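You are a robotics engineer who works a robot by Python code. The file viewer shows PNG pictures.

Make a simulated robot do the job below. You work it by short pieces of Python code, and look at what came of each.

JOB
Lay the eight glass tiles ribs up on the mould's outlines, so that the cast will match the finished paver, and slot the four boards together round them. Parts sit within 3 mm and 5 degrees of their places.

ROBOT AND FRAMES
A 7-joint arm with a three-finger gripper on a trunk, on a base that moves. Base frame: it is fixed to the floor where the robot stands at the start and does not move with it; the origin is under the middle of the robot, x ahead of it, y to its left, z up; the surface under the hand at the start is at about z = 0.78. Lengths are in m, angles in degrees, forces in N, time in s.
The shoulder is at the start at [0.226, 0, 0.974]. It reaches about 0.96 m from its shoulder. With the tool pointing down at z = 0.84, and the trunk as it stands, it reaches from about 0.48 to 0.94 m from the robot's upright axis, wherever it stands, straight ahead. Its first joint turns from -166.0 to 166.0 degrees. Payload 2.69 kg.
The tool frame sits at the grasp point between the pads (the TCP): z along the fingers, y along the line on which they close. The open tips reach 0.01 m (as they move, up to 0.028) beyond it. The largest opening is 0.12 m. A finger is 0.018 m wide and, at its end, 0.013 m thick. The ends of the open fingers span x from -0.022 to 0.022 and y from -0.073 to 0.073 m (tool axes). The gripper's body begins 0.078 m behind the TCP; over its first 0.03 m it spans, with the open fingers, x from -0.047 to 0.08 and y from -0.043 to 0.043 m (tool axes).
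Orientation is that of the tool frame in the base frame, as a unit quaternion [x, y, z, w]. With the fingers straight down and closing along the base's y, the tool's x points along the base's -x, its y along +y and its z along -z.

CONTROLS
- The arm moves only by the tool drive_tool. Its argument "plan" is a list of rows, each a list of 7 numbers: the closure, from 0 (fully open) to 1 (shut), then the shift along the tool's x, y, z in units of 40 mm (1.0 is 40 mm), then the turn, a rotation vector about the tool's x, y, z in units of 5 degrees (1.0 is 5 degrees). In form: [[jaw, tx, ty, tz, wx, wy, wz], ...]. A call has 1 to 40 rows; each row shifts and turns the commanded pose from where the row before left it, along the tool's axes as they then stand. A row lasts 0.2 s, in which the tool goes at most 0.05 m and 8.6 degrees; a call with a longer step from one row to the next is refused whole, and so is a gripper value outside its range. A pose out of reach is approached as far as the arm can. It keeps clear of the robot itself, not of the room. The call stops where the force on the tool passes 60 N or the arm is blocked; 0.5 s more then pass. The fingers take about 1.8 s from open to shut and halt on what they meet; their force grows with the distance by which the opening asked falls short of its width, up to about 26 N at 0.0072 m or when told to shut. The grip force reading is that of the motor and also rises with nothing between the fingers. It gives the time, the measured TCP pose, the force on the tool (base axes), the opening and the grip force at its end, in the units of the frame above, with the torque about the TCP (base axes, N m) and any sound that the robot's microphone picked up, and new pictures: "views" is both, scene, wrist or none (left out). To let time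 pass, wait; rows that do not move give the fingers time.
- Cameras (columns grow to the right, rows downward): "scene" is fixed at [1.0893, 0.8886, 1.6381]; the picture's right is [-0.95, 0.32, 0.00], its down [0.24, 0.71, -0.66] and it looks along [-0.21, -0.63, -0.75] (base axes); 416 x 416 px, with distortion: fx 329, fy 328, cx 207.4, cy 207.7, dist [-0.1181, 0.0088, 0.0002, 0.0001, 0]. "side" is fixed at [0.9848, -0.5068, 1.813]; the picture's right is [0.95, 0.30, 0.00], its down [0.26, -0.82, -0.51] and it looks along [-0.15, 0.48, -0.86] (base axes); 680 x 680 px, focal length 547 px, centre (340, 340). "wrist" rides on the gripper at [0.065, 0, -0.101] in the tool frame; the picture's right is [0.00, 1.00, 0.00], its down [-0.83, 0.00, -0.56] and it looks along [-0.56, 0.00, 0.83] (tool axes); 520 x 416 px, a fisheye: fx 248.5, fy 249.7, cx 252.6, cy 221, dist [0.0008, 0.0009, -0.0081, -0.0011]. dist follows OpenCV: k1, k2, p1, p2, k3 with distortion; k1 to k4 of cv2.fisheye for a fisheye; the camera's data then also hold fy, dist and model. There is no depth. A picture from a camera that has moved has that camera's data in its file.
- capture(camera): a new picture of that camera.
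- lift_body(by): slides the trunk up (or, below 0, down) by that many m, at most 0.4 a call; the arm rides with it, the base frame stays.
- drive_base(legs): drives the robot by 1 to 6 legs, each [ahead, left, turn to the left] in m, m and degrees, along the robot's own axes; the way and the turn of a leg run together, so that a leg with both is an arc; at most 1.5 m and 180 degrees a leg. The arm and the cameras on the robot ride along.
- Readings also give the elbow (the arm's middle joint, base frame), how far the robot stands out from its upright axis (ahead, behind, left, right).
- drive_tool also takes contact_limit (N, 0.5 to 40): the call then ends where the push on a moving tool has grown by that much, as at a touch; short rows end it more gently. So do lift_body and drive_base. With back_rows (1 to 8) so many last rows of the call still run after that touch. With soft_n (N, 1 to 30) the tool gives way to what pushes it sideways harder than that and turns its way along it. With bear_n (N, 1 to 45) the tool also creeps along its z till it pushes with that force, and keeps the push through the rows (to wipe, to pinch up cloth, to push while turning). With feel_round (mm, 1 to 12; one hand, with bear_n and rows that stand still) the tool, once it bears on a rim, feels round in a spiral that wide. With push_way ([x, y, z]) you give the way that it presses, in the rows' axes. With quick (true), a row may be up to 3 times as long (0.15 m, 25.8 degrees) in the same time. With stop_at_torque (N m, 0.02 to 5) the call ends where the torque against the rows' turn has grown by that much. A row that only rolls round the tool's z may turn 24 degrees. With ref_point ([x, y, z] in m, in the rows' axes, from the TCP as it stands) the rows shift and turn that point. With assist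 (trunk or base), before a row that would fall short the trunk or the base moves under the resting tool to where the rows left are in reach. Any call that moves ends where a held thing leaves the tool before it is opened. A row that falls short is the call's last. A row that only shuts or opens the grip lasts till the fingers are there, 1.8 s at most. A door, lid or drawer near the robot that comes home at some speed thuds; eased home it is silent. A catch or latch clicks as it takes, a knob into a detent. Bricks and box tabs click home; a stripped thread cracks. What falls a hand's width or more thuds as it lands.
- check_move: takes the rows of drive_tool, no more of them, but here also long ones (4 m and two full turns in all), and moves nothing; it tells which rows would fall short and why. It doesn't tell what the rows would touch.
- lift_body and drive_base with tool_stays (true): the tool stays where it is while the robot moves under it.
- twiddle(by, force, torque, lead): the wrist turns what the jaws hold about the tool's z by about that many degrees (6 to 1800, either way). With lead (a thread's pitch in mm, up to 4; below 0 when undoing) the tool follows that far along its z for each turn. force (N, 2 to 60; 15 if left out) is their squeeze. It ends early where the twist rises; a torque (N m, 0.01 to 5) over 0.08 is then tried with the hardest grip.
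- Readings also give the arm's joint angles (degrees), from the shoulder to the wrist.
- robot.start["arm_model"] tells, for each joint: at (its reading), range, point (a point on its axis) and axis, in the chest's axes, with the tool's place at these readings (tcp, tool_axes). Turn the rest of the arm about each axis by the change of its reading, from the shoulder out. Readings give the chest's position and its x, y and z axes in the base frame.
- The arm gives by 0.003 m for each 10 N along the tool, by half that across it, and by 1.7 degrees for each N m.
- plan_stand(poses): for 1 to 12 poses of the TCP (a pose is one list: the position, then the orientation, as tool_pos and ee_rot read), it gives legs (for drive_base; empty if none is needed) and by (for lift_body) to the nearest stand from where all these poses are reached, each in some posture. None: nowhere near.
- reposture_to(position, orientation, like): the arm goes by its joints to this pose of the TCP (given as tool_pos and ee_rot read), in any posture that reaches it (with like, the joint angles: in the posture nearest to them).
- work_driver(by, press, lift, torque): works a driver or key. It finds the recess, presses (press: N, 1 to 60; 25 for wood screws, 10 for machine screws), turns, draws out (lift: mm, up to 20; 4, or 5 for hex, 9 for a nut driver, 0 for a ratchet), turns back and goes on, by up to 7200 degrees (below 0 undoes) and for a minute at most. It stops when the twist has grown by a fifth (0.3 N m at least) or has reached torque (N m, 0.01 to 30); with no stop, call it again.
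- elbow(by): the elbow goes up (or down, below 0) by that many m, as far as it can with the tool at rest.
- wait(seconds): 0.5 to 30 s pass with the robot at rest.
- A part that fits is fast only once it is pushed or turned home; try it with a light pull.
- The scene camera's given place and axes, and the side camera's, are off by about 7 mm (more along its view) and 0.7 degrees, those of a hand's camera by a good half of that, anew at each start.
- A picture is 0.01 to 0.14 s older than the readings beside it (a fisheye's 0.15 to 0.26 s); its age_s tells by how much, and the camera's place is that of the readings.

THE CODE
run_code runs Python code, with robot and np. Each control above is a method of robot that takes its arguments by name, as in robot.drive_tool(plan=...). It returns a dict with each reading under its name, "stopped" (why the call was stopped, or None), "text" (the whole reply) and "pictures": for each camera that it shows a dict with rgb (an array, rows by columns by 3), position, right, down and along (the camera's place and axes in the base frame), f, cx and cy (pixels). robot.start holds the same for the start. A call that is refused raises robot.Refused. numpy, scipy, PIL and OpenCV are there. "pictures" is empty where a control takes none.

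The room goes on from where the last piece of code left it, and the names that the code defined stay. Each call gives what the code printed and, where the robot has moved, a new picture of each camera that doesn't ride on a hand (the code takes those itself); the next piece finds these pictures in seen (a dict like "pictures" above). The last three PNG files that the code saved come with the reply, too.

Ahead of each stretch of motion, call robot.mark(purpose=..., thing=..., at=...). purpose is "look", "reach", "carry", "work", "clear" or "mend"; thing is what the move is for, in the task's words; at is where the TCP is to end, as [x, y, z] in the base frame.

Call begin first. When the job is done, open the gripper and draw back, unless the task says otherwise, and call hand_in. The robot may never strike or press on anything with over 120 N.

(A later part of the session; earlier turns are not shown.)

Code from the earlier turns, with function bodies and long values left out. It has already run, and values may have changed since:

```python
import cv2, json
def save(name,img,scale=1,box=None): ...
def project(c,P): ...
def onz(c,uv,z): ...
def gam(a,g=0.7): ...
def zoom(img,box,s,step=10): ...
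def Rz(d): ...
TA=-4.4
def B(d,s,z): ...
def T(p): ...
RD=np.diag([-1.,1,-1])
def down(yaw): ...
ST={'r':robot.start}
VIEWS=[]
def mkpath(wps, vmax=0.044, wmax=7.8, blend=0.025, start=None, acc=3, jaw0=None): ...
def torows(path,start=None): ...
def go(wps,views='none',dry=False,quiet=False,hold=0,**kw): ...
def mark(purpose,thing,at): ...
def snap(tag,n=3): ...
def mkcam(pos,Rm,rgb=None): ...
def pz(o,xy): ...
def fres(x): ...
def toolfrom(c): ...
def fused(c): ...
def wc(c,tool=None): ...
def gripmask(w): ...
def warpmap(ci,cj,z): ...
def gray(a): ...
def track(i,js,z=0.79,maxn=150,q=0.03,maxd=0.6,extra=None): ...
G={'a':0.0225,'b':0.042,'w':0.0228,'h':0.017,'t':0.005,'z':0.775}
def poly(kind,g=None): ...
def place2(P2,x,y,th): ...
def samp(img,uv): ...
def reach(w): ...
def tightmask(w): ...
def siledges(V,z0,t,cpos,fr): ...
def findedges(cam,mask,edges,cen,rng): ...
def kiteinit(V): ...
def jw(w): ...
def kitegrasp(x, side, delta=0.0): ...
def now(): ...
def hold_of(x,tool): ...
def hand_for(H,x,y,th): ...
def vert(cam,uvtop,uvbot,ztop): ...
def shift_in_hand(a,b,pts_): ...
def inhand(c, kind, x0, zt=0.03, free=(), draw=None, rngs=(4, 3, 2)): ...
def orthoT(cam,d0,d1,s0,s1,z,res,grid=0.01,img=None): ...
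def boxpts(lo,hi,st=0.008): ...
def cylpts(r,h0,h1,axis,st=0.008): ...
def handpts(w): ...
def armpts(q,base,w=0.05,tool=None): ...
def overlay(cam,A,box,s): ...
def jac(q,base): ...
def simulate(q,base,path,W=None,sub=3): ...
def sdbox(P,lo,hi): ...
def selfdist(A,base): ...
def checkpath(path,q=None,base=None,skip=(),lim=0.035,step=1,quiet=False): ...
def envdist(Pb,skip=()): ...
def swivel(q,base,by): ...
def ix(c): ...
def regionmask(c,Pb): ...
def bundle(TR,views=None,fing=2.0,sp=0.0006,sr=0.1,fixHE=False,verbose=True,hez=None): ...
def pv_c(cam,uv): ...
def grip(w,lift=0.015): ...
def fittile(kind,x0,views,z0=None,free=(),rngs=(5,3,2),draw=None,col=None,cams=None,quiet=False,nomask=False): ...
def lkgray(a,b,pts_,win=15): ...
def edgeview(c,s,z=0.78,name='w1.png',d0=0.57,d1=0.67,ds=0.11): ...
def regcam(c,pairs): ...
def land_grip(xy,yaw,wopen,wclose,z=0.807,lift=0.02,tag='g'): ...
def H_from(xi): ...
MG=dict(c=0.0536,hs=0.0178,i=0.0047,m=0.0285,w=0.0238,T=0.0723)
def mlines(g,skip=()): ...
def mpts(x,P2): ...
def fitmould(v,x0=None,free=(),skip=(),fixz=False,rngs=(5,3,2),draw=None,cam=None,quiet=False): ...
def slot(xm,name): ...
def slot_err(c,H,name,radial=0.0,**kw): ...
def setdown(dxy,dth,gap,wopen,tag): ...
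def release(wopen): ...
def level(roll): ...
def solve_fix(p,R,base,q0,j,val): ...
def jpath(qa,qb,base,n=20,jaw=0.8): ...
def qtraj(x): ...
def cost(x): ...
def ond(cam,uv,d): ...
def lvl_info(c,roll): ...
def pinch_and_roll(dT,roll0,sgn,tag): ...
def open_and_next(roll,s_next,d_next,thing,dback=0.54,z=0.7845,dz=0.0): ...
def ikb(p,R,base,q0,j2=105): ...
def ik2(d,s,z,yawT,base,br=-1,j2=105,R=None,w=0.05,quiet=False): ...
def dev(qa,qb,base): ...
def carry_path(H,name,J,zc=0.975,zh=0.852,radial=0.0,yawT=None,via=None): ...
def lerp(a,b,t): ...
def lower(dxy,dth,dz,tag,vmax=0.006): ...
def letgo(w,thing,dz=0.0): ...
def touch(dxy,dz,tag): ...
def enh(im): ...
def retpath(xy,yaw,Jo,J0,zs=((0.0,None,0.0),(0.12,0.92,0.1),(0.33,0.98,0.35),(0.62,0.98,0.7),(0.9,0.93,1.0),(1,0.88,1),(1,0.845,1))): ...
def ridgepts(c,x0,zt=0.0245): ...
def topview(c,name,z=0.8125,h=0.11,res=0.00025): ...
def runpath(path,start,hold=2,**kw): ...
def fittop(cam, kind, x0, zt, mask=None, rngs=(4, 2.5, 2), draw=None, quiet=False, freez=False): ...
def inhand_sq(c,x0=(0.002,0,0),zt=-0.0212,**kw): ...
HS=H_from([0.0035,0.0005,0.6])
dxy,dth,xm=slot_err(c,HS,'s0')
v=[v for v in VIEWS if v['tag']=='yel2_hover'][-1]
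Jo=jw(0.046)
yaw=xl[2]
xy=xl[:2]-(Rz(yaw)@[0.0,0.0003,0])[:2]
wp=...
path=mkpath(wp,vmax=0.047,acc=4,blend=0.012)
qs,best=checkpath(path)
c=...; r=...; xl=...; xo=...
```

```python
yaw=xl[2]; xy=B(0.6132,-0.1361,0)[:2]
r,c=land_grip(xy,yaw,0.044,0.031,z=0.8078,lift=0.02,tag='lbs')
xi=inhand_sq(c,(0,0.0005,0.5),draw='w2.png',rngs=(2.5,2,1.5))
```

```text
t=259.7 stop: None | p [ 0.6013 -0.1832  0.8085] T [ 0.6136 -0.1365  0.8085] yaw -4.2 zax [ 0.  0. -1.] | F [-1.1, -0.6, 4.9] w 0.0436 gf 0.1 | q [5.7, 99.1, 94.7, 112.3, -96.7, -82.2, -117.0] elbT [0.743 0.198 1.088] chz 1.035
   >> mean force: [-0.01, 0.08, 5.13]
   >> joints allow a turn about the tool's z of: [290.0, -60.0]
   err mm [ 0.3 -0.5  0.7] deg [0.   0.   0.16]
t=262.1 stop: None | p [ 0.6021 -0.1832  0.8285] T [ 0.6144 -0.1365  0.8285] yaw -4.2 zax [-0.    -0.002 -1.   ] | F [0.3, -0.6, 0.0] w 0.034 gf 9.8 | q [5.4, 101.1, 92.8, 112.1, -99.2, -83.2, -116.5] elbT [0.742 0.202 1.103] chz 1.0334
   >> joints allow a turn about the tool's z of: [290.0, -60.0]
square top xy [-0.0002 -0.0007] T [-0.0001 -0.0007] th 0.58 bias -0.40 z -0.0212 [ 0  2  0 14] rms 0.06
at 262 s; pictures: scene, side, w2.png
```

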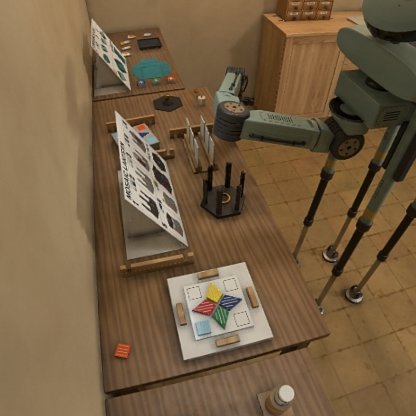

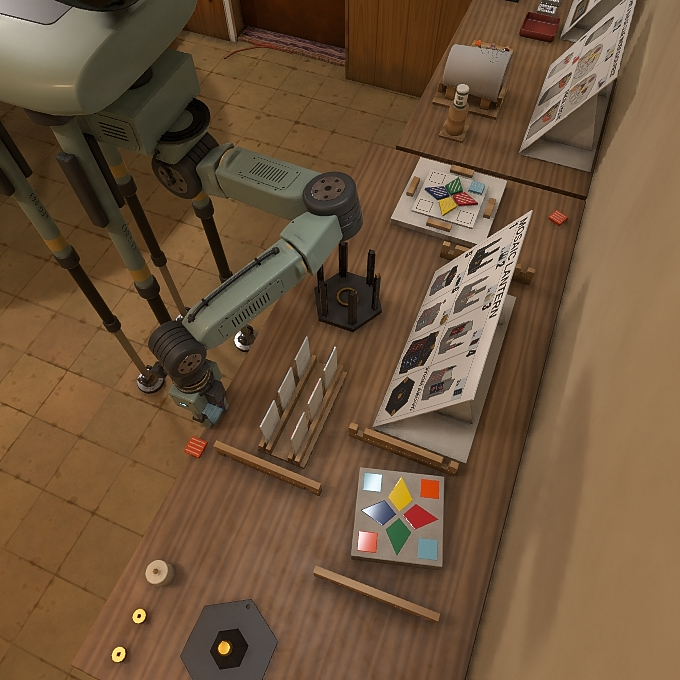

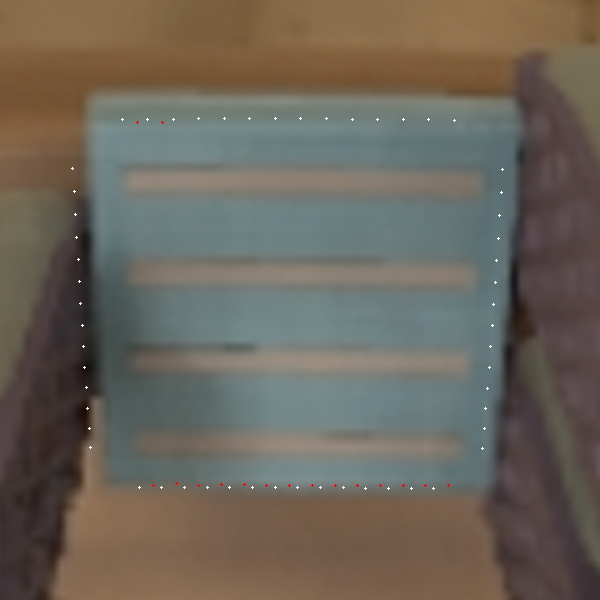

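```python
HS=H_from([-0.0002,0.0006,0.6]); J=ST['jaw']
sl,xy,yaw,a,b,y0=carry_path(HS,'s2',J,yawT=90); print(a,b,y0,yaw)
wp=[(B(*lerp(a,b,t)[:2],z),down(lerp(y0,yaw,u)),J) for t,z,u in ((0.02,0.875,0.0),(0.25,0.972,0.2),(0.48,0.98,0.5),(0.70,0.975,0.8),(0.98,0.89,1.0),(1,0.850,1))]
path=mkpath(wp,vmax=0.036,acc=4); qs,best=checkpath(path); print(robot.check_move(plan=torows(path)[:40])['text'])
if min([v[0] for k,v in best.items() if k!=('fing','mould')]+[1])>0.02:
    mark('carry','pale blue square tile',[*xy,0.834])
    r=go(wp,start=now(),vmax=0.036,acc=4,hold=2)
    c=snap('lbs_mhover'); save('w1.png',gam(c['rgb']),2)
    dxy,dth,xm=slot_err(c,HS,'s2'); inhand_sq(c,(0.0,0.0005,0.6),rngs=(2.5,2,1.5))
```

```text
[ 0.6147 -0.137   0.829 ] [0.8365 0.553  0.    ] -4.273110453759807 84.75
27 rows q [ -81.   91.   84.   97.  -92.  -96. -105.] elb [0.482 0.616 1.046] err 0.0000 margin [83. 15. 55. 19. 46. 13. 50.] self 0.160 {'fing-post1': (34, 16), 'fing-mould': (16, 26)}
every row is in reach
t=268.0 stop: None | p [0.8758 0.4902 0.8475] T [0.8356 0.5559 0.8475] yaw 85.1 zax [-0.004 -0.001 -1.   ] | F [-0.4, -0.4, 0.0] w 0.034 gf 9.8 | q [-81.2, 93.4, 86.6, 96.6, -93.9, -93.1, -104.7] elbT [0.48  0.616 1.064] chz 1.0381
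   >> mean force: [0.43, 0.47, -0.77]
   >> joints allow a turn about the tool's z of: [270.0, -70.0]
   err mm [-0.6  3.  -2.5] deg [-0.07  0.25  0.31]
mould T [0.8887 0.6082 0.8065] th -4.04 tilt [0.3 0.1] n 83 rms 0.16 {}
to go mm [ 2.16 -0.16] deg 0.37 gap mm 13.7
square top xy [-0.0003 -0.0316] T [ 0.0021 -0.0315] th -1.02 bias 0.06 z -0.0212 [ 0  9  0 12] rms 0.29
at 268 s; pictures: scene, side, w1.png
```

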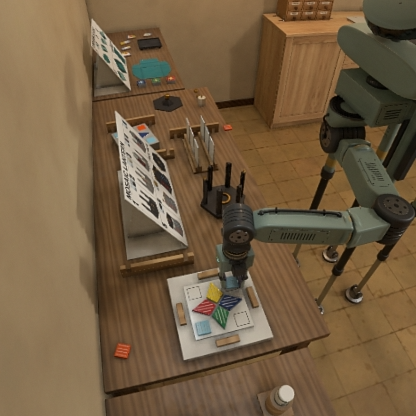

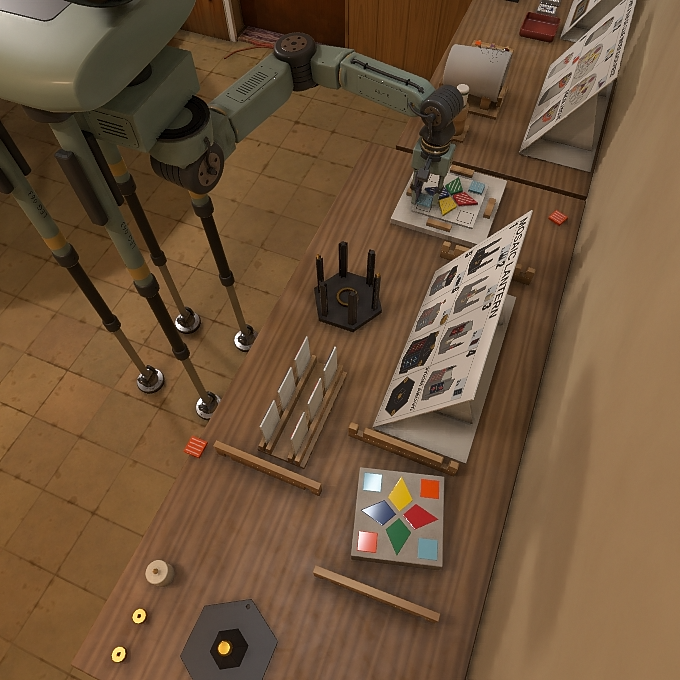

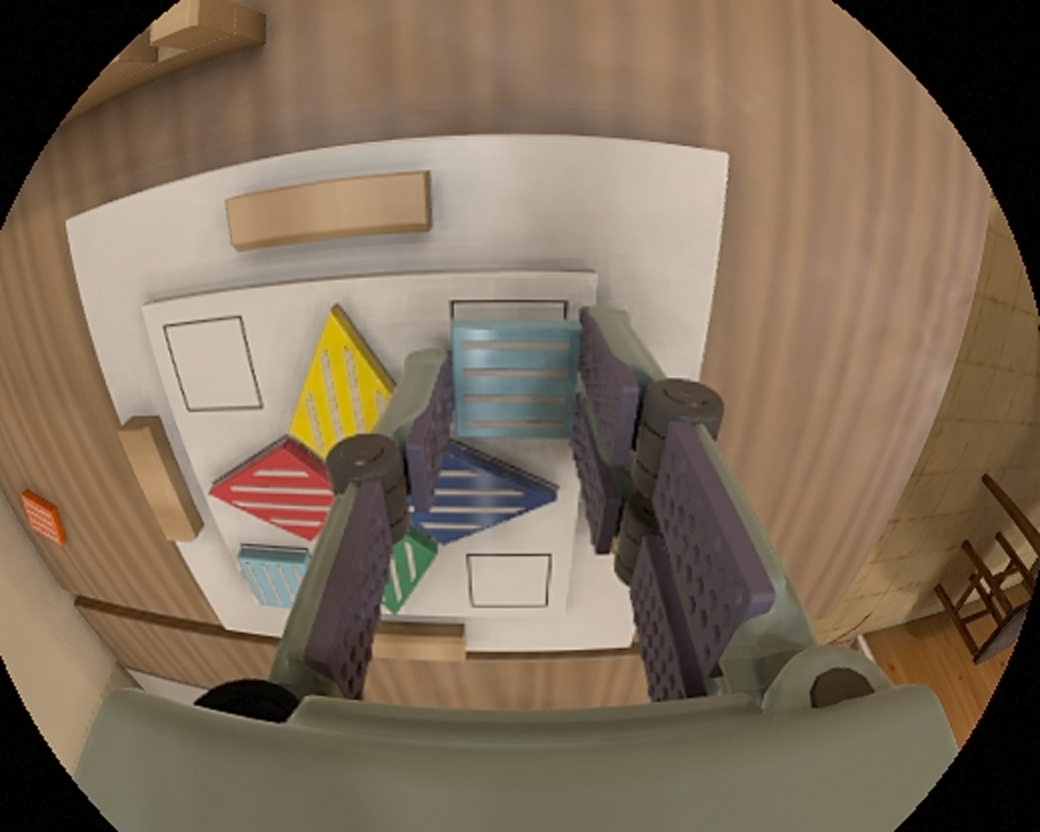

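```python
c=lower(dxy,dth,0.011,'lbs_low')
dxy,dth,xm=slot_err(c,HS,'s2'); save('w1.png',zoom(gam(c['rgb']),(170,110,350,270),5))
```

```text
t=270.1 stop: None | p [0.877  0.4879 0.8368] T [0.837  0.5537 0.8368] yaw 85.4 zax [ 0.  0. -1.] | F [0.6, -1.0, 0.0] w 0.034 gf 9.5 | q [-81.0, 92.4, 87.2, 96.7, -92.8, -92.4, -105.1] elbT [0.482 0.619 1.055] chz 1.038
   >> mean force: [-0.03, 0.05, -0.19]
   >> joints allow a turn about the tool's z of: [270.0, -70.0]
   err mm [-0.5 -2.  -0.3] deg [0.   0.   0.02]
mould T [0.8888 0.6064 0.8037] th -4.46 tilt [0.08 0.09] n 82 rms 0.13 {}
to go mm [-0.62 -0.17] deg -0.38 gap mm 5.2
at 270 s; pictures: scene, side, w1.png
```

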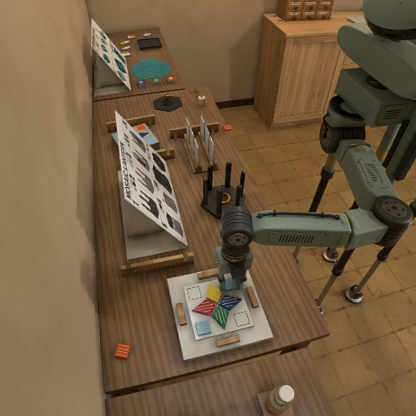

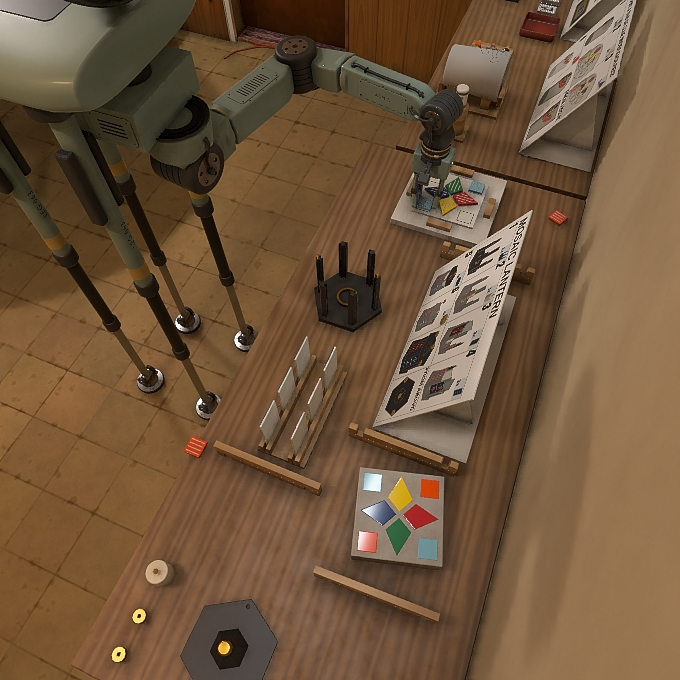

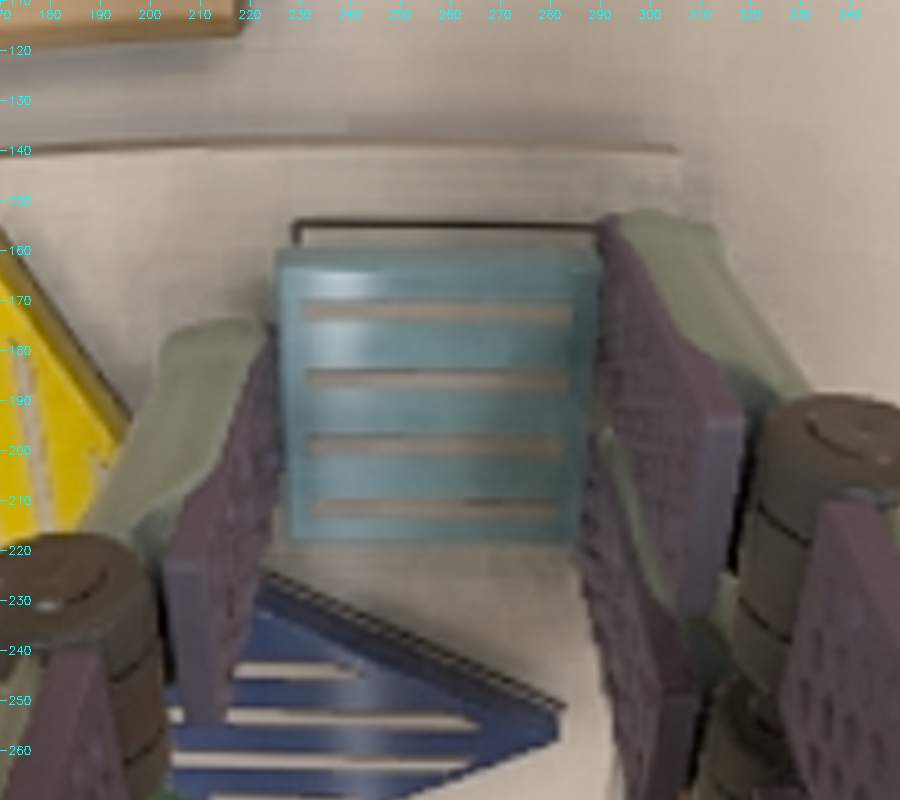

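```python
c=snap('lbs_low2',6)
dxy,dth,xm=slot_err(c,HS,'s2',draw='w2.png')
cam=wc(c); im=zoom(gam(c['rgb']),(170,110,350,270),5)
P2,E2=mlines(MG,()); 
for q in project(cam,mpts(xm,P2)): cv2.circle(im,(int(round((q[0]-170)*5)),int(round((q[1]-110)*5))),2,(0,255,0),-1)
p,R=fused(c); V=place2(poly('square',G),-0.0002,0.0006,0.6)
for z in (-0.028,-0.0212):
    for q in project(cam,p+(R@RD@np.c_[V,np.full(4,z)].T).T): cv2.circle(im,(int(round((q[0]-170)*5)),int(round((q[1]-110)*5))),3,(255,0,0),-1)
save('w1.png',im)
```

```text
mould T [0.8888 0.6064 0.8037] th -4.46 tilt [0.08 0.09] n 82 rms 0.13 {}
to go mm [-0.62 -0.17] deg -0.38 gap mm 5.2
at 270 s; pictures: w2.png, w1.png
```

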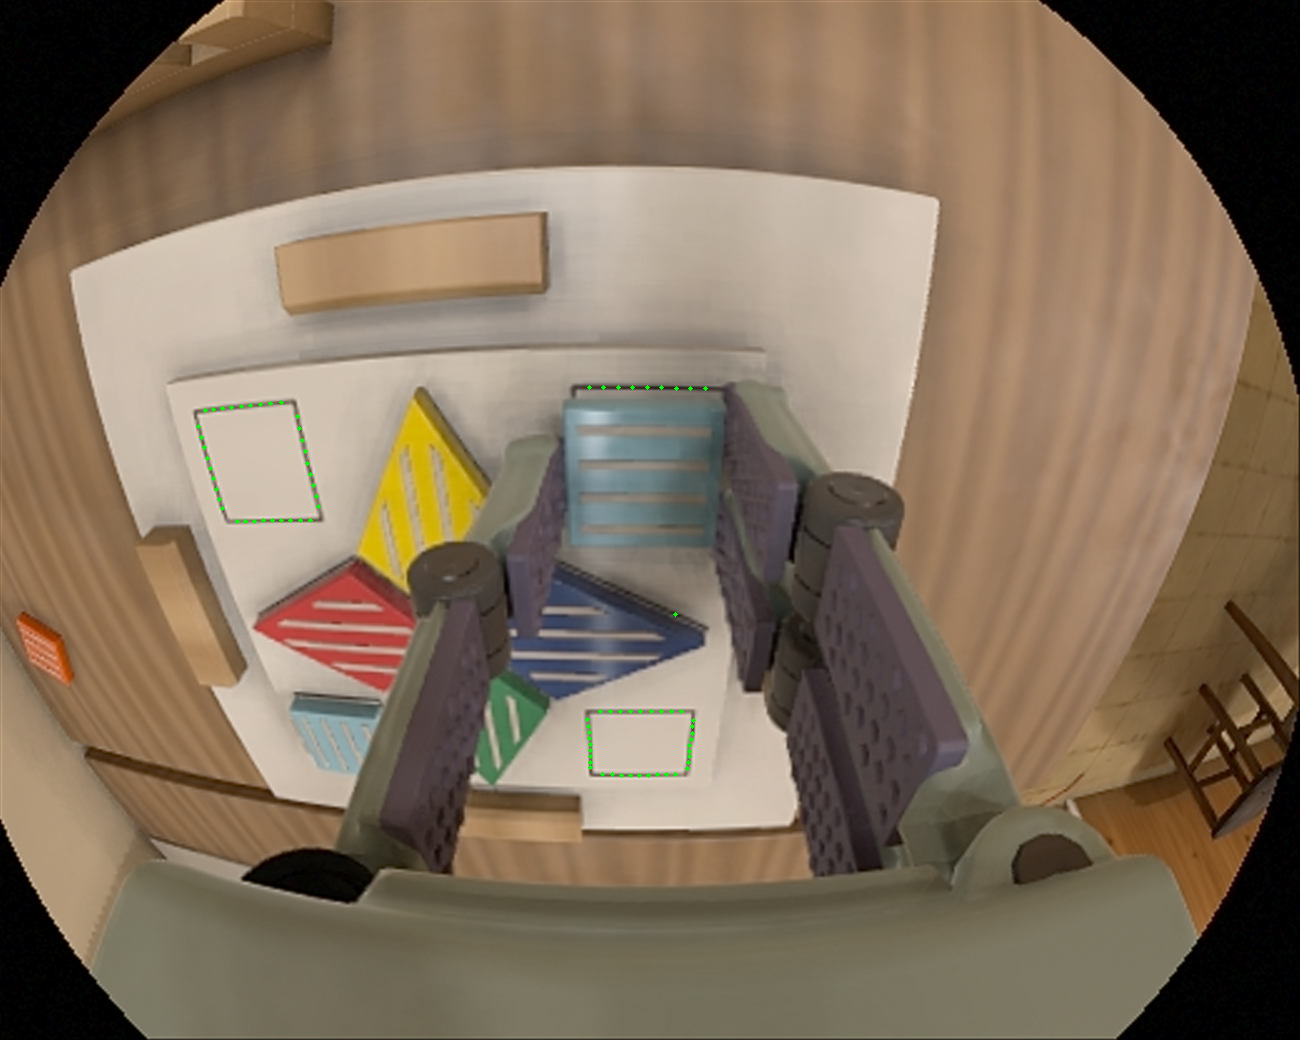

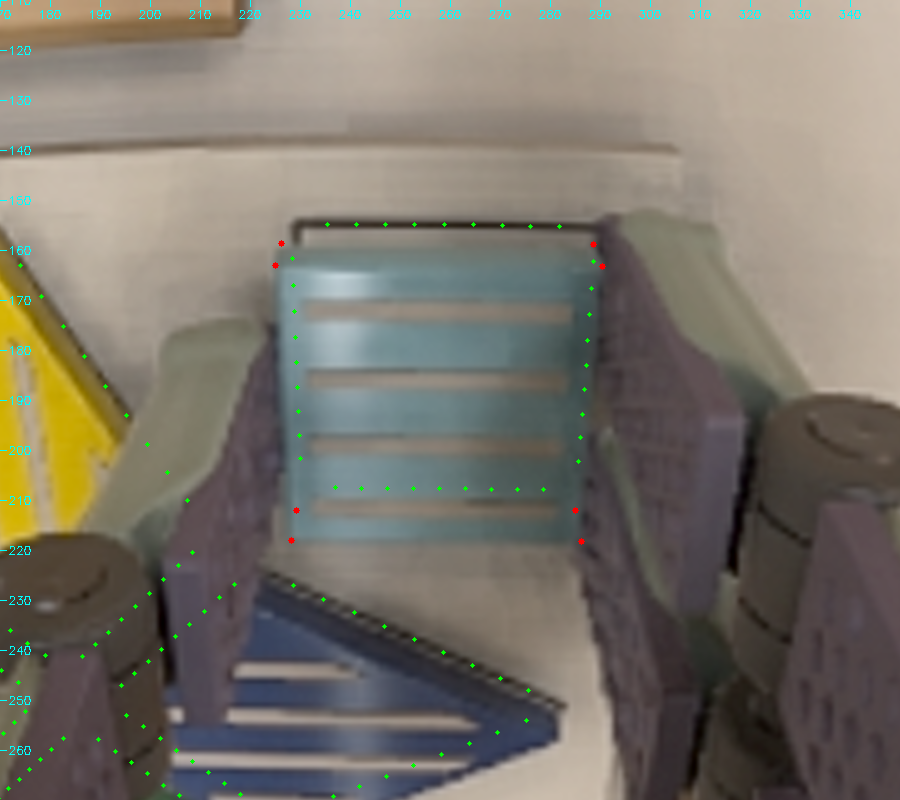

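```python
c=touch(B(-0.001,-0.0002,0)[:2],0.0040,'lbs_set')
dxy,dth,xm=slot_err(c,HS,'s2'); save('w1.png',zoom(gam(c['rgb']),(170,110,350,270),5))
```

```text
t=271.0 stop: None | p [0.8761 0.4875 0.8358] T [0.8361 0.5533 0.8358] yaw 85.4 zax [ 0.001  0.001 -1.   ] | F [-0.7, 0.5, 2.7] w 0.034 gf 10.1 | q [-81.2, 92.1, 87.4, 97.0, -92.5, -92.3, -105.2] elbT [0.481 0.615 1.053] chz 1.0381
   >> mean force: [-0.34, 0.3, 2.36]
   >> joints allow a turn about the tool's z of: [270.0, -70.0]
   err mm [-0.5 -0.9  2.9] deg [ 0.11 -0.07  0.06]
mould T [0.889  0.6067 0.8069] th -4.46 tilt [0.19 0.15] n 73 rms 0.14 {}
to go mm [1.  0.2] deg -0.39 gap mm 0.4
at 271 s; pictures: scene, side, w1.png
```

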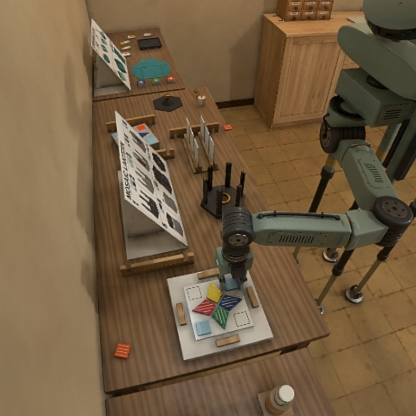

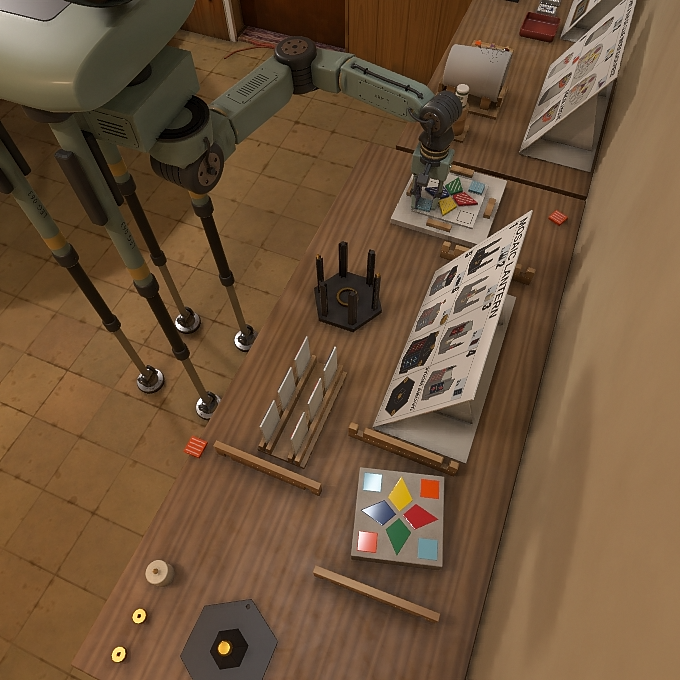

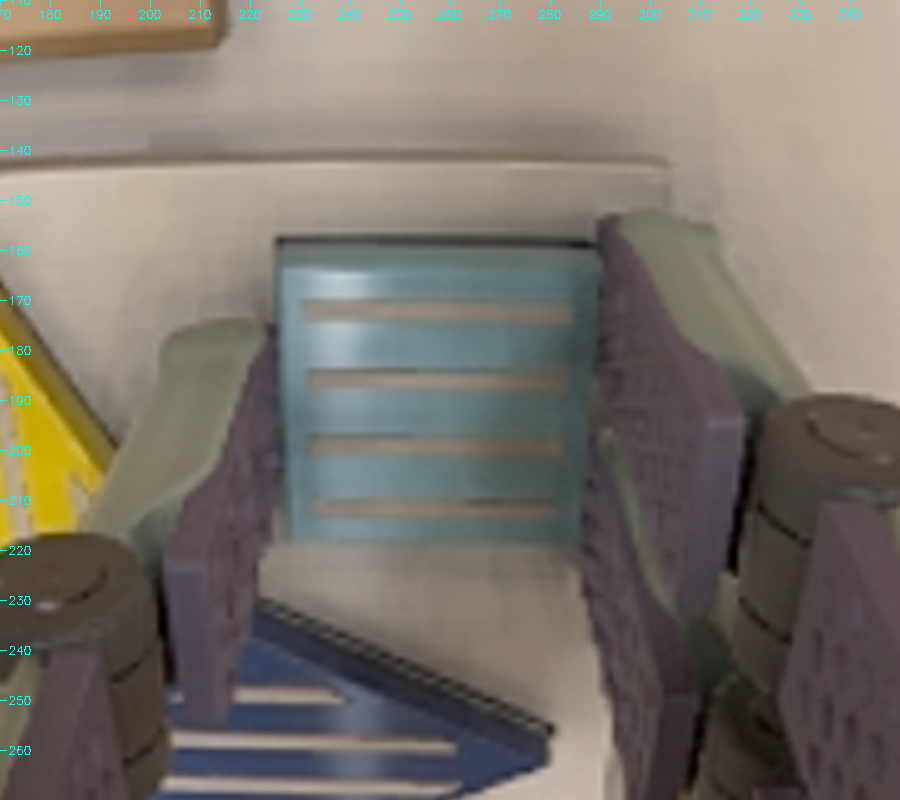

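```python
r=letgo(0.039,'pale blue square tile'); print(r['gripper_width'],r.get('mean force'))
c=snap('lbs_released'); save('w1.png',zoom(gam(c['rgb']),(170,110,350,270),5))
Jo=jw(0.046); xo=np.r_[B(0.6125,-0.2035,0)[:2],-4.0]; yaw=xo[2]; xy=xo[:2]
wp=retpath(xy,yaw,Jo,ST['jaw'],zs=((0.0,None,0.0),(0.10,0.92,0.12),(0.27,0.98,0.4),(0.58,0.98,0.8),(0.9,0.92,1.0),(1,0.875,1),(1,0.845,1)))
path=mkpath(wp,vmax=0.047,acc=4,blend=0.012); qs,best=checkpath(path); print([T(x[0]).round(3).tolist() for x in path[:3]])
if min([v[0] for k,v in best.items() if k!=('fing','mould')]+[1])>0.02:
    mark('reach','orange square tile',[*xy,0.808])
    r=go(wp,start=now(),vmax=0.047,acc=4,blend=0.012,hold=2)
    c=snap('ors_hover'); save('w2.png',gam(c['rgb']),2)
    xo=fittop(wc(c),'square',xo,0.7865,tightmask(c['w']),rngs=(5,3,2),draw='w3.png')
```

```text
0.0384 [-0.09, 0.04, 2.13]
23 rows q [  16.  104.   96.   99. -103.  -82. -113.] elb [0.72  0.139 1.124] err 0.0000 margin [83. 13. 51. 20. 47. 14. 59.] self 0.156 {'fing-mould': (13, 0), 'fing-b3': (26, 22)}
[[0.836, 0.553, 0.847], [0.834, 0.548, 0.866], [0.827, 0.524, 0.887]]
t=277.7 stop: None | p [ 0.5918 -0.2496  0.8428] T [ 0.6092 -0.2035  0.8428] yaw -3.9 zax [ 0.     0.002 -1.   ] | F [0.2, 0.8, 0.6] w 0.0455 gf 0.2 | q [15.7, 101.5, 93.1, 99.4, -100.9, -85.3, -114.5] elbT [0.72  0.14  1.102] chz 1.0322
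   >> mean force: [-0.19, 0.09, -0.29]
   >> joints allow a turn about the tool's z of: [280.0, -60.0]
   err mm [-3.3  0.3 -2.2] deg [ 0.11 -0.    0.1 ]
square top xy [ 0.595 -0.25 ] T [ 0.6124 -0.2036] th -4.79 bias -0.09 z 0.7865 [14 14 14 14] rms 0.18
at 278 s; pictures: scene, side, w1.png, w2.png, w3.png
```

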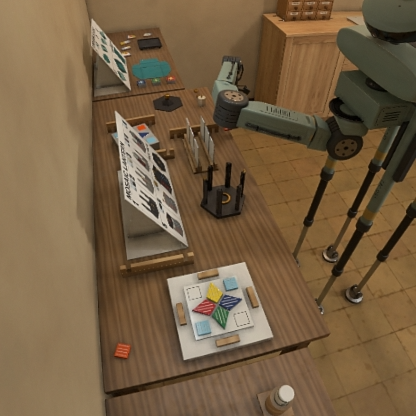

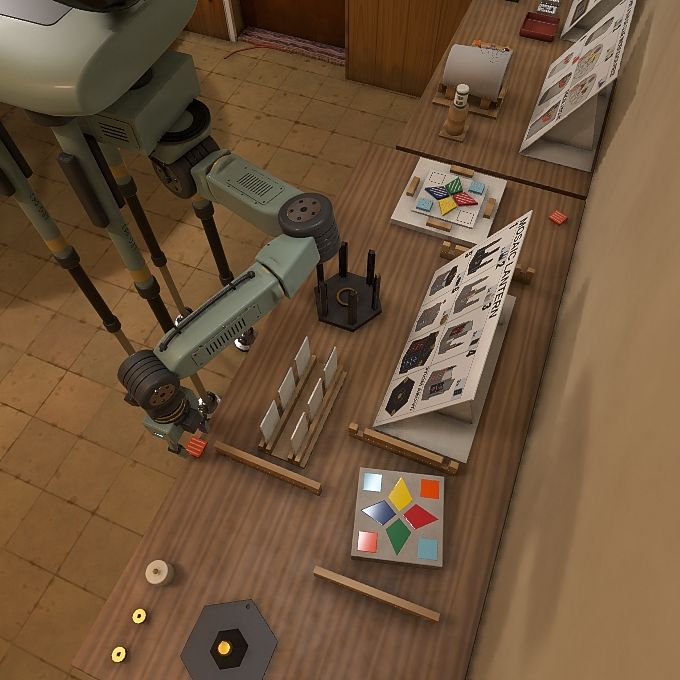

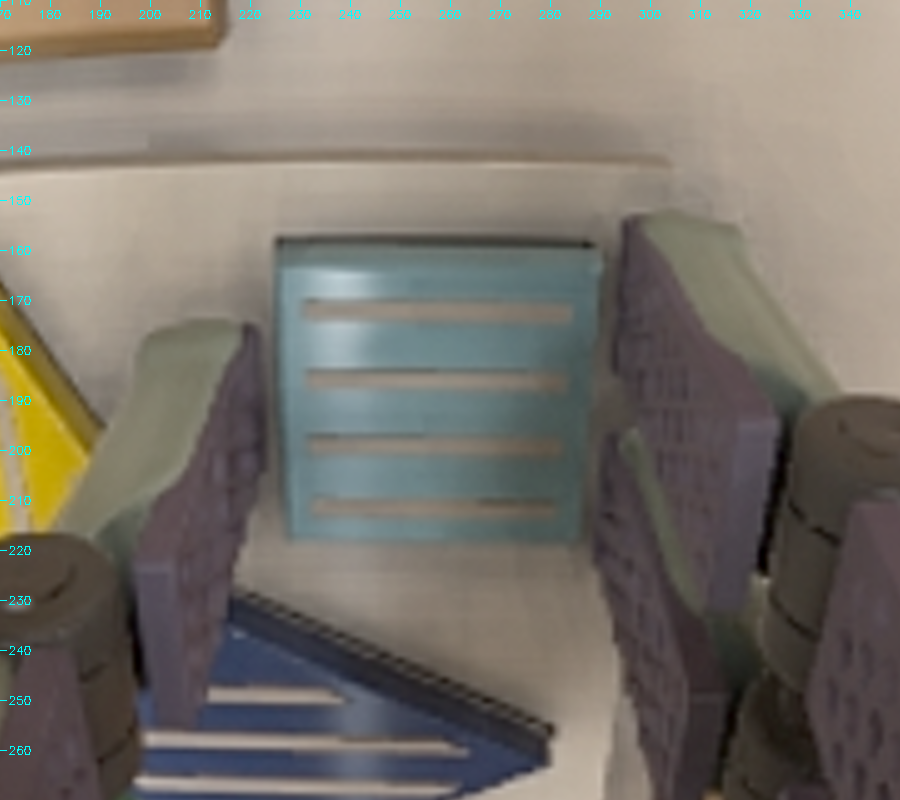

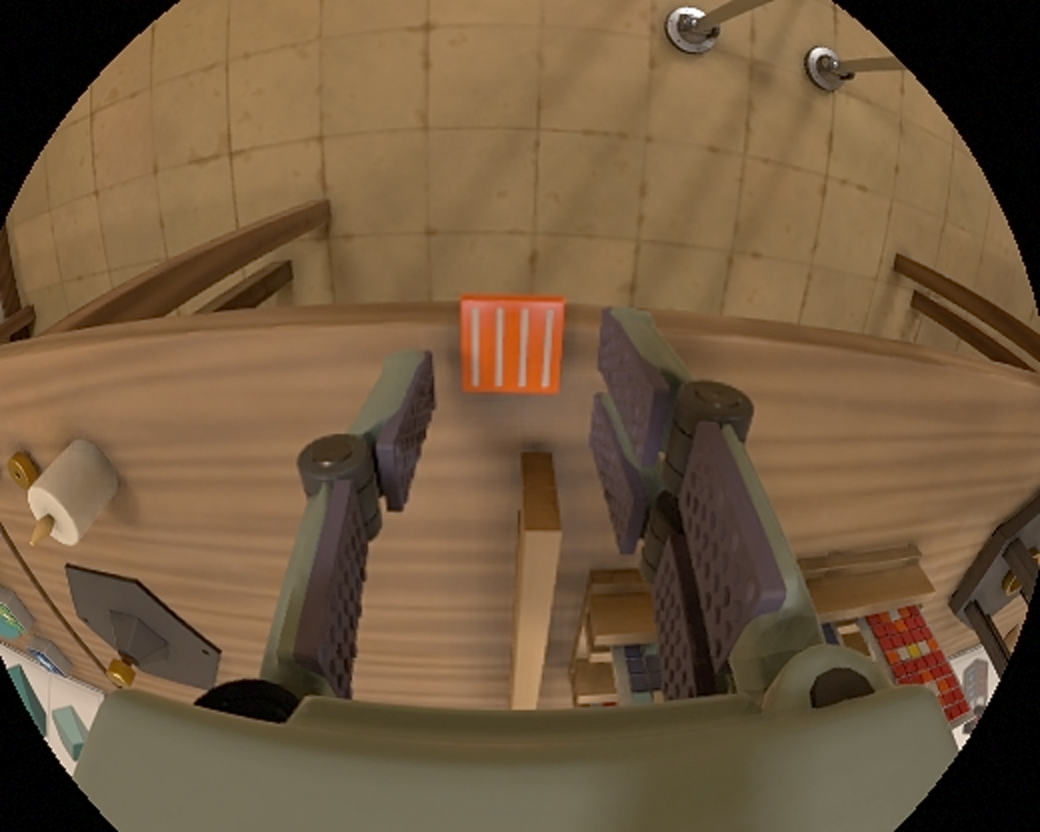

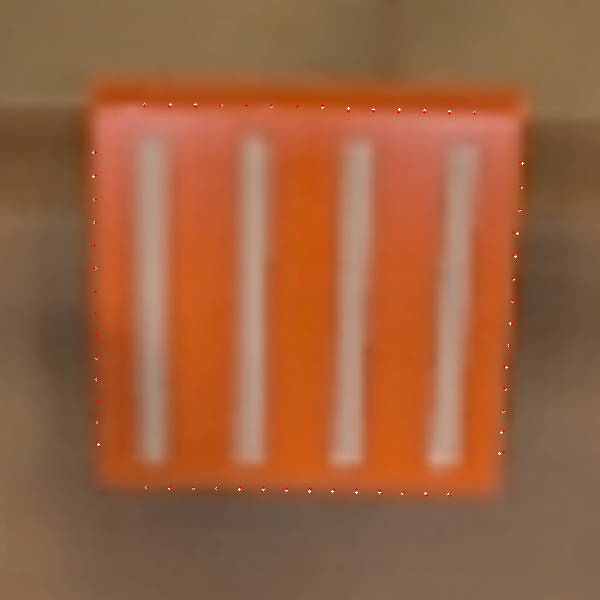

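```python
yaw=xo[2]; xy=xo[:2]-(Rz(yaw)@[0.0012,0.0004,0])[:2]
r,c=land_grip(xy,yaw,0.044,0.031,z=0.808,lift=0.02,tag='ors')
xi=inhand_sq(c,(0.001,0.0005,0.5),draw='w2.png',rngs=(3,2,1.5))
```

```text
t=279.2 stop: None | p [ 0.5955 -0.2513  0.8092] T [ 0.613  -0.2049  0.8092] yaw -4.9 zax [ 0.002  0.002 -1.   ] | F [-0.2, -0.4, 0.5] w 0.0438 gf 0.0 | q [16.0, 98.5, 95.5, 99.2, -97.5, -83.4, -113.4] elbT [0.727 0.134 1.083] chz 1.0322
   >> mean force: [-0.12, 0.04, 0.37]
   >> joints allow a turn about the tool's z of: [280.0, -60.0]
   err mm [ 1.7 -1.   1.2] deg [ 0.11 -0.12 -0.14]
t=281.1 stop: None | p [ 0.5976 -0.2502  0.8294] T [ 0.615  -0.2036  0.8294] yaw -4.9 zax [ 0.002  0.002 -1.   ] | F [-0.1, -0.2, -0.2] w 0.034 gf 10.1 | q [15.7, 100.2, 94.0, 99.0, -99.5, -84.6, -112.9] elbT [0.727 0.135 1.097] chz 1.032
   >> joints allow a turn about the tool's z of: [280.0, -60.0]
square top xy [0.0026 0.0067] T [0.0021 0.0069] th -14.47 bias -0.02 z -0.0212 [0 1 1 1] rms 0.01
at 281 s; pictures: scene, side, w2.png
```

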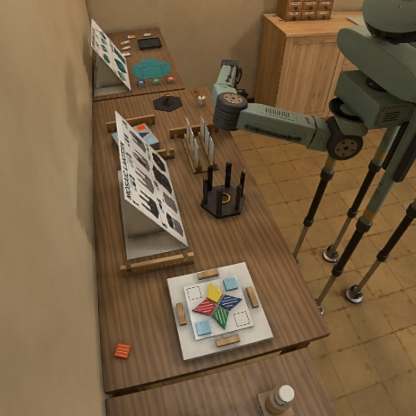

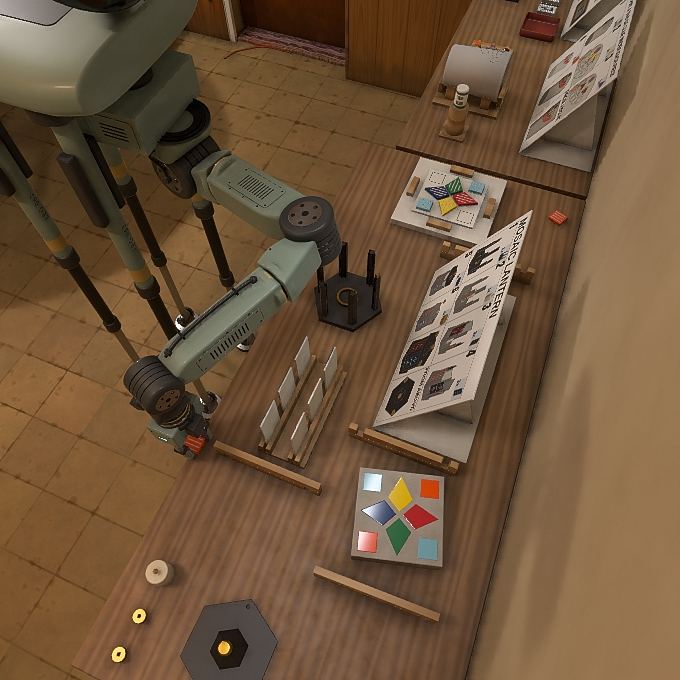

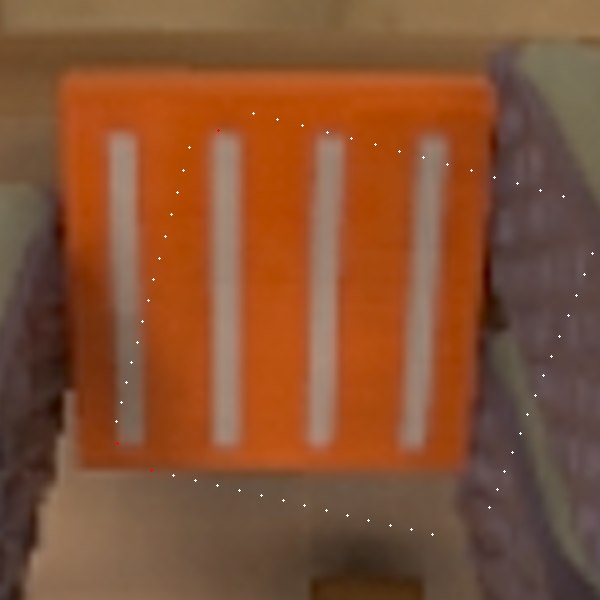

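```python
def inhand_far(c,zt=-0.0212):
    cam=wc(c,(np.zeros(3),RD)); im=c['rgb'].astype(float); out=[]
    for cols in ((236,246),(250,262),(268,278)):
        pr=im[205:240,cols[0]:cols[1]].mean(1); ref=np.median(im[200:235,232:236].reshape(-1,3)[:40],0)
        g=np.linalg.norm(pr[2:]-pr[:-2],axis=1); cand=np.where(g>0.55*g.max())[0]; j=cand[-1]
        while j>0 and g[j-1]>g[j]: j-=1
        w=g[max(j-2,0):j+3]; row=205+1+(w*np.arange(max(j-2,0),max(j-2,0)+len(w))).sum()/w.sum()
        out.append(onz(cam,np.array([[np.mean(cols)-0.5,row]]),zt)[0][:2])
    out=np.array(out); th=-np.degrees(np.arctan(np.polyfit(out[:,1],out[:,0],1)[0])); x=out[1,0]-0.017; print('in hand x %.4f th %.2f'%(x,th)); return x,th
for t in ('lbr_lift','lbs_lift'): inhand_far([v for v in VIEWS if v['tag']==t][-1])
x,th=inhand_far(c); save('w2.png',zoom(gam(c['rgb']),(200,140,320,240),6))
```

```text
in hand x 0.0034 th 0.65
in hand x -0.0001 th 0.24
in hand x -0.0014 th 0.45
at 281 s; pictures: w2.png
```

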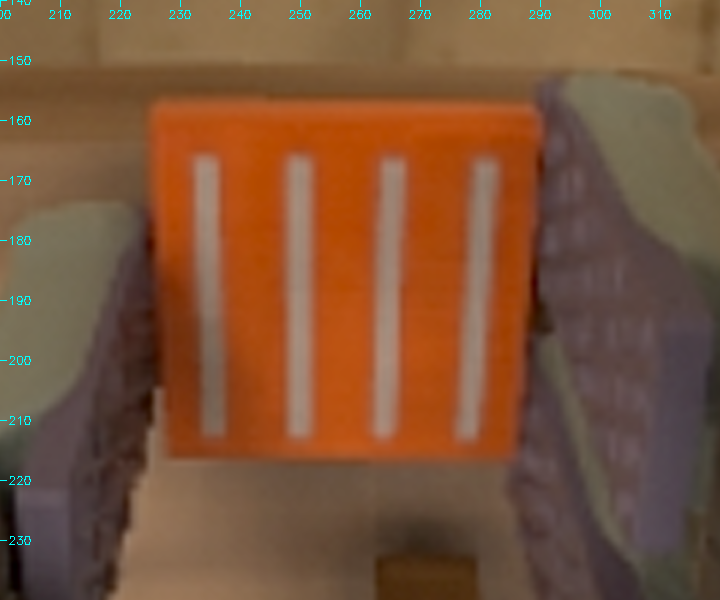

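```python
HS=H_from([-0.0014,0.0006,0.5]); J=ST['jaw']
sl,xy,yaw,a,b,y0=carry_path(HS,'s1',J,yawT=90); print(a,b,y0,yaw)
wp=[(B(*lerp(a,b,t)[:2],z),down(lerp(y0,yaw,u)),J) for t,z,u in ((0.01,0.885,0.0),(0.25,0.972,0.2),(0.45,0.98,0.5),(0.66,0.975,0.8),(0.97,0.89,1.0),(1,0.850,1))]
path=mkpath(wp,vmax=0.036,acc=4); qs,best=checkpath(path); print(robot.check_move(plan=torows(path)[:40])['text'])
if min([v[0] for k,v in best.items() if k!=('fing','mould')]+[1])>0.019:
    mark('carry','orange square tile',[*xy,0.834])
    r=go(wp,start=now(),vmax=0.036,acc=4,hold=2)
    c=snap('ors_mhover'); save('w1.png',gam(c['rgb']),2)
    dxy,dth,xm=slot_err(c,HS,'s1',draw='w2.png'); inhand_far(c)
```

```text
[ 0.6149 -0.2037  0.8295] [0.837 0.659 0.   ] -4.936115395533072 84.85
31 rows q [-81.  90.  82.  80. -89. -98. -88.] elb [0.481 0.616 1.037] err 0.0000 margin [80. 15. 54. 19. 46. 10. 48.] self 0.162 {'fing-b3': (21, 1), 'fing-post2': (35, 17), 'fing-mould': (16, 30)}
every row is in reach
t=287.8 stop: None | p [0.8833 0.5921 0.8438] T [0.8353 0.6581 0.8438] yaw 84.8 zax [-0.    -0.006 -1.   ] | F [0.0, -0.8, -0.3] w 0.034 gf 10.0 | q [-81.8, 94.9, 88.3, 80.7, -94.8, -92.5, -87.9] elbT [0.477 0.615 1.061] chz 1.027
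   >> mean force: [-0.16, 0.39, -0.79]
   >> joints allow a turn about the tool's z of: [260.0, -80.0]
   err mm [-1.7 -0.8 -6.2] deg [-0.32  0.01 -0.04]
mould T [0.8904 0.6059 0.8044] th -4.67 tilt [-0.03  0.05] n 42 rms 0.06 {}
to go mm [3.67 1.18] deg 0.04 gap mm 11.3
in hand x -0.0014 th 0.72
at 288 s; pictures: scene, side, w1.png, w2.png
```

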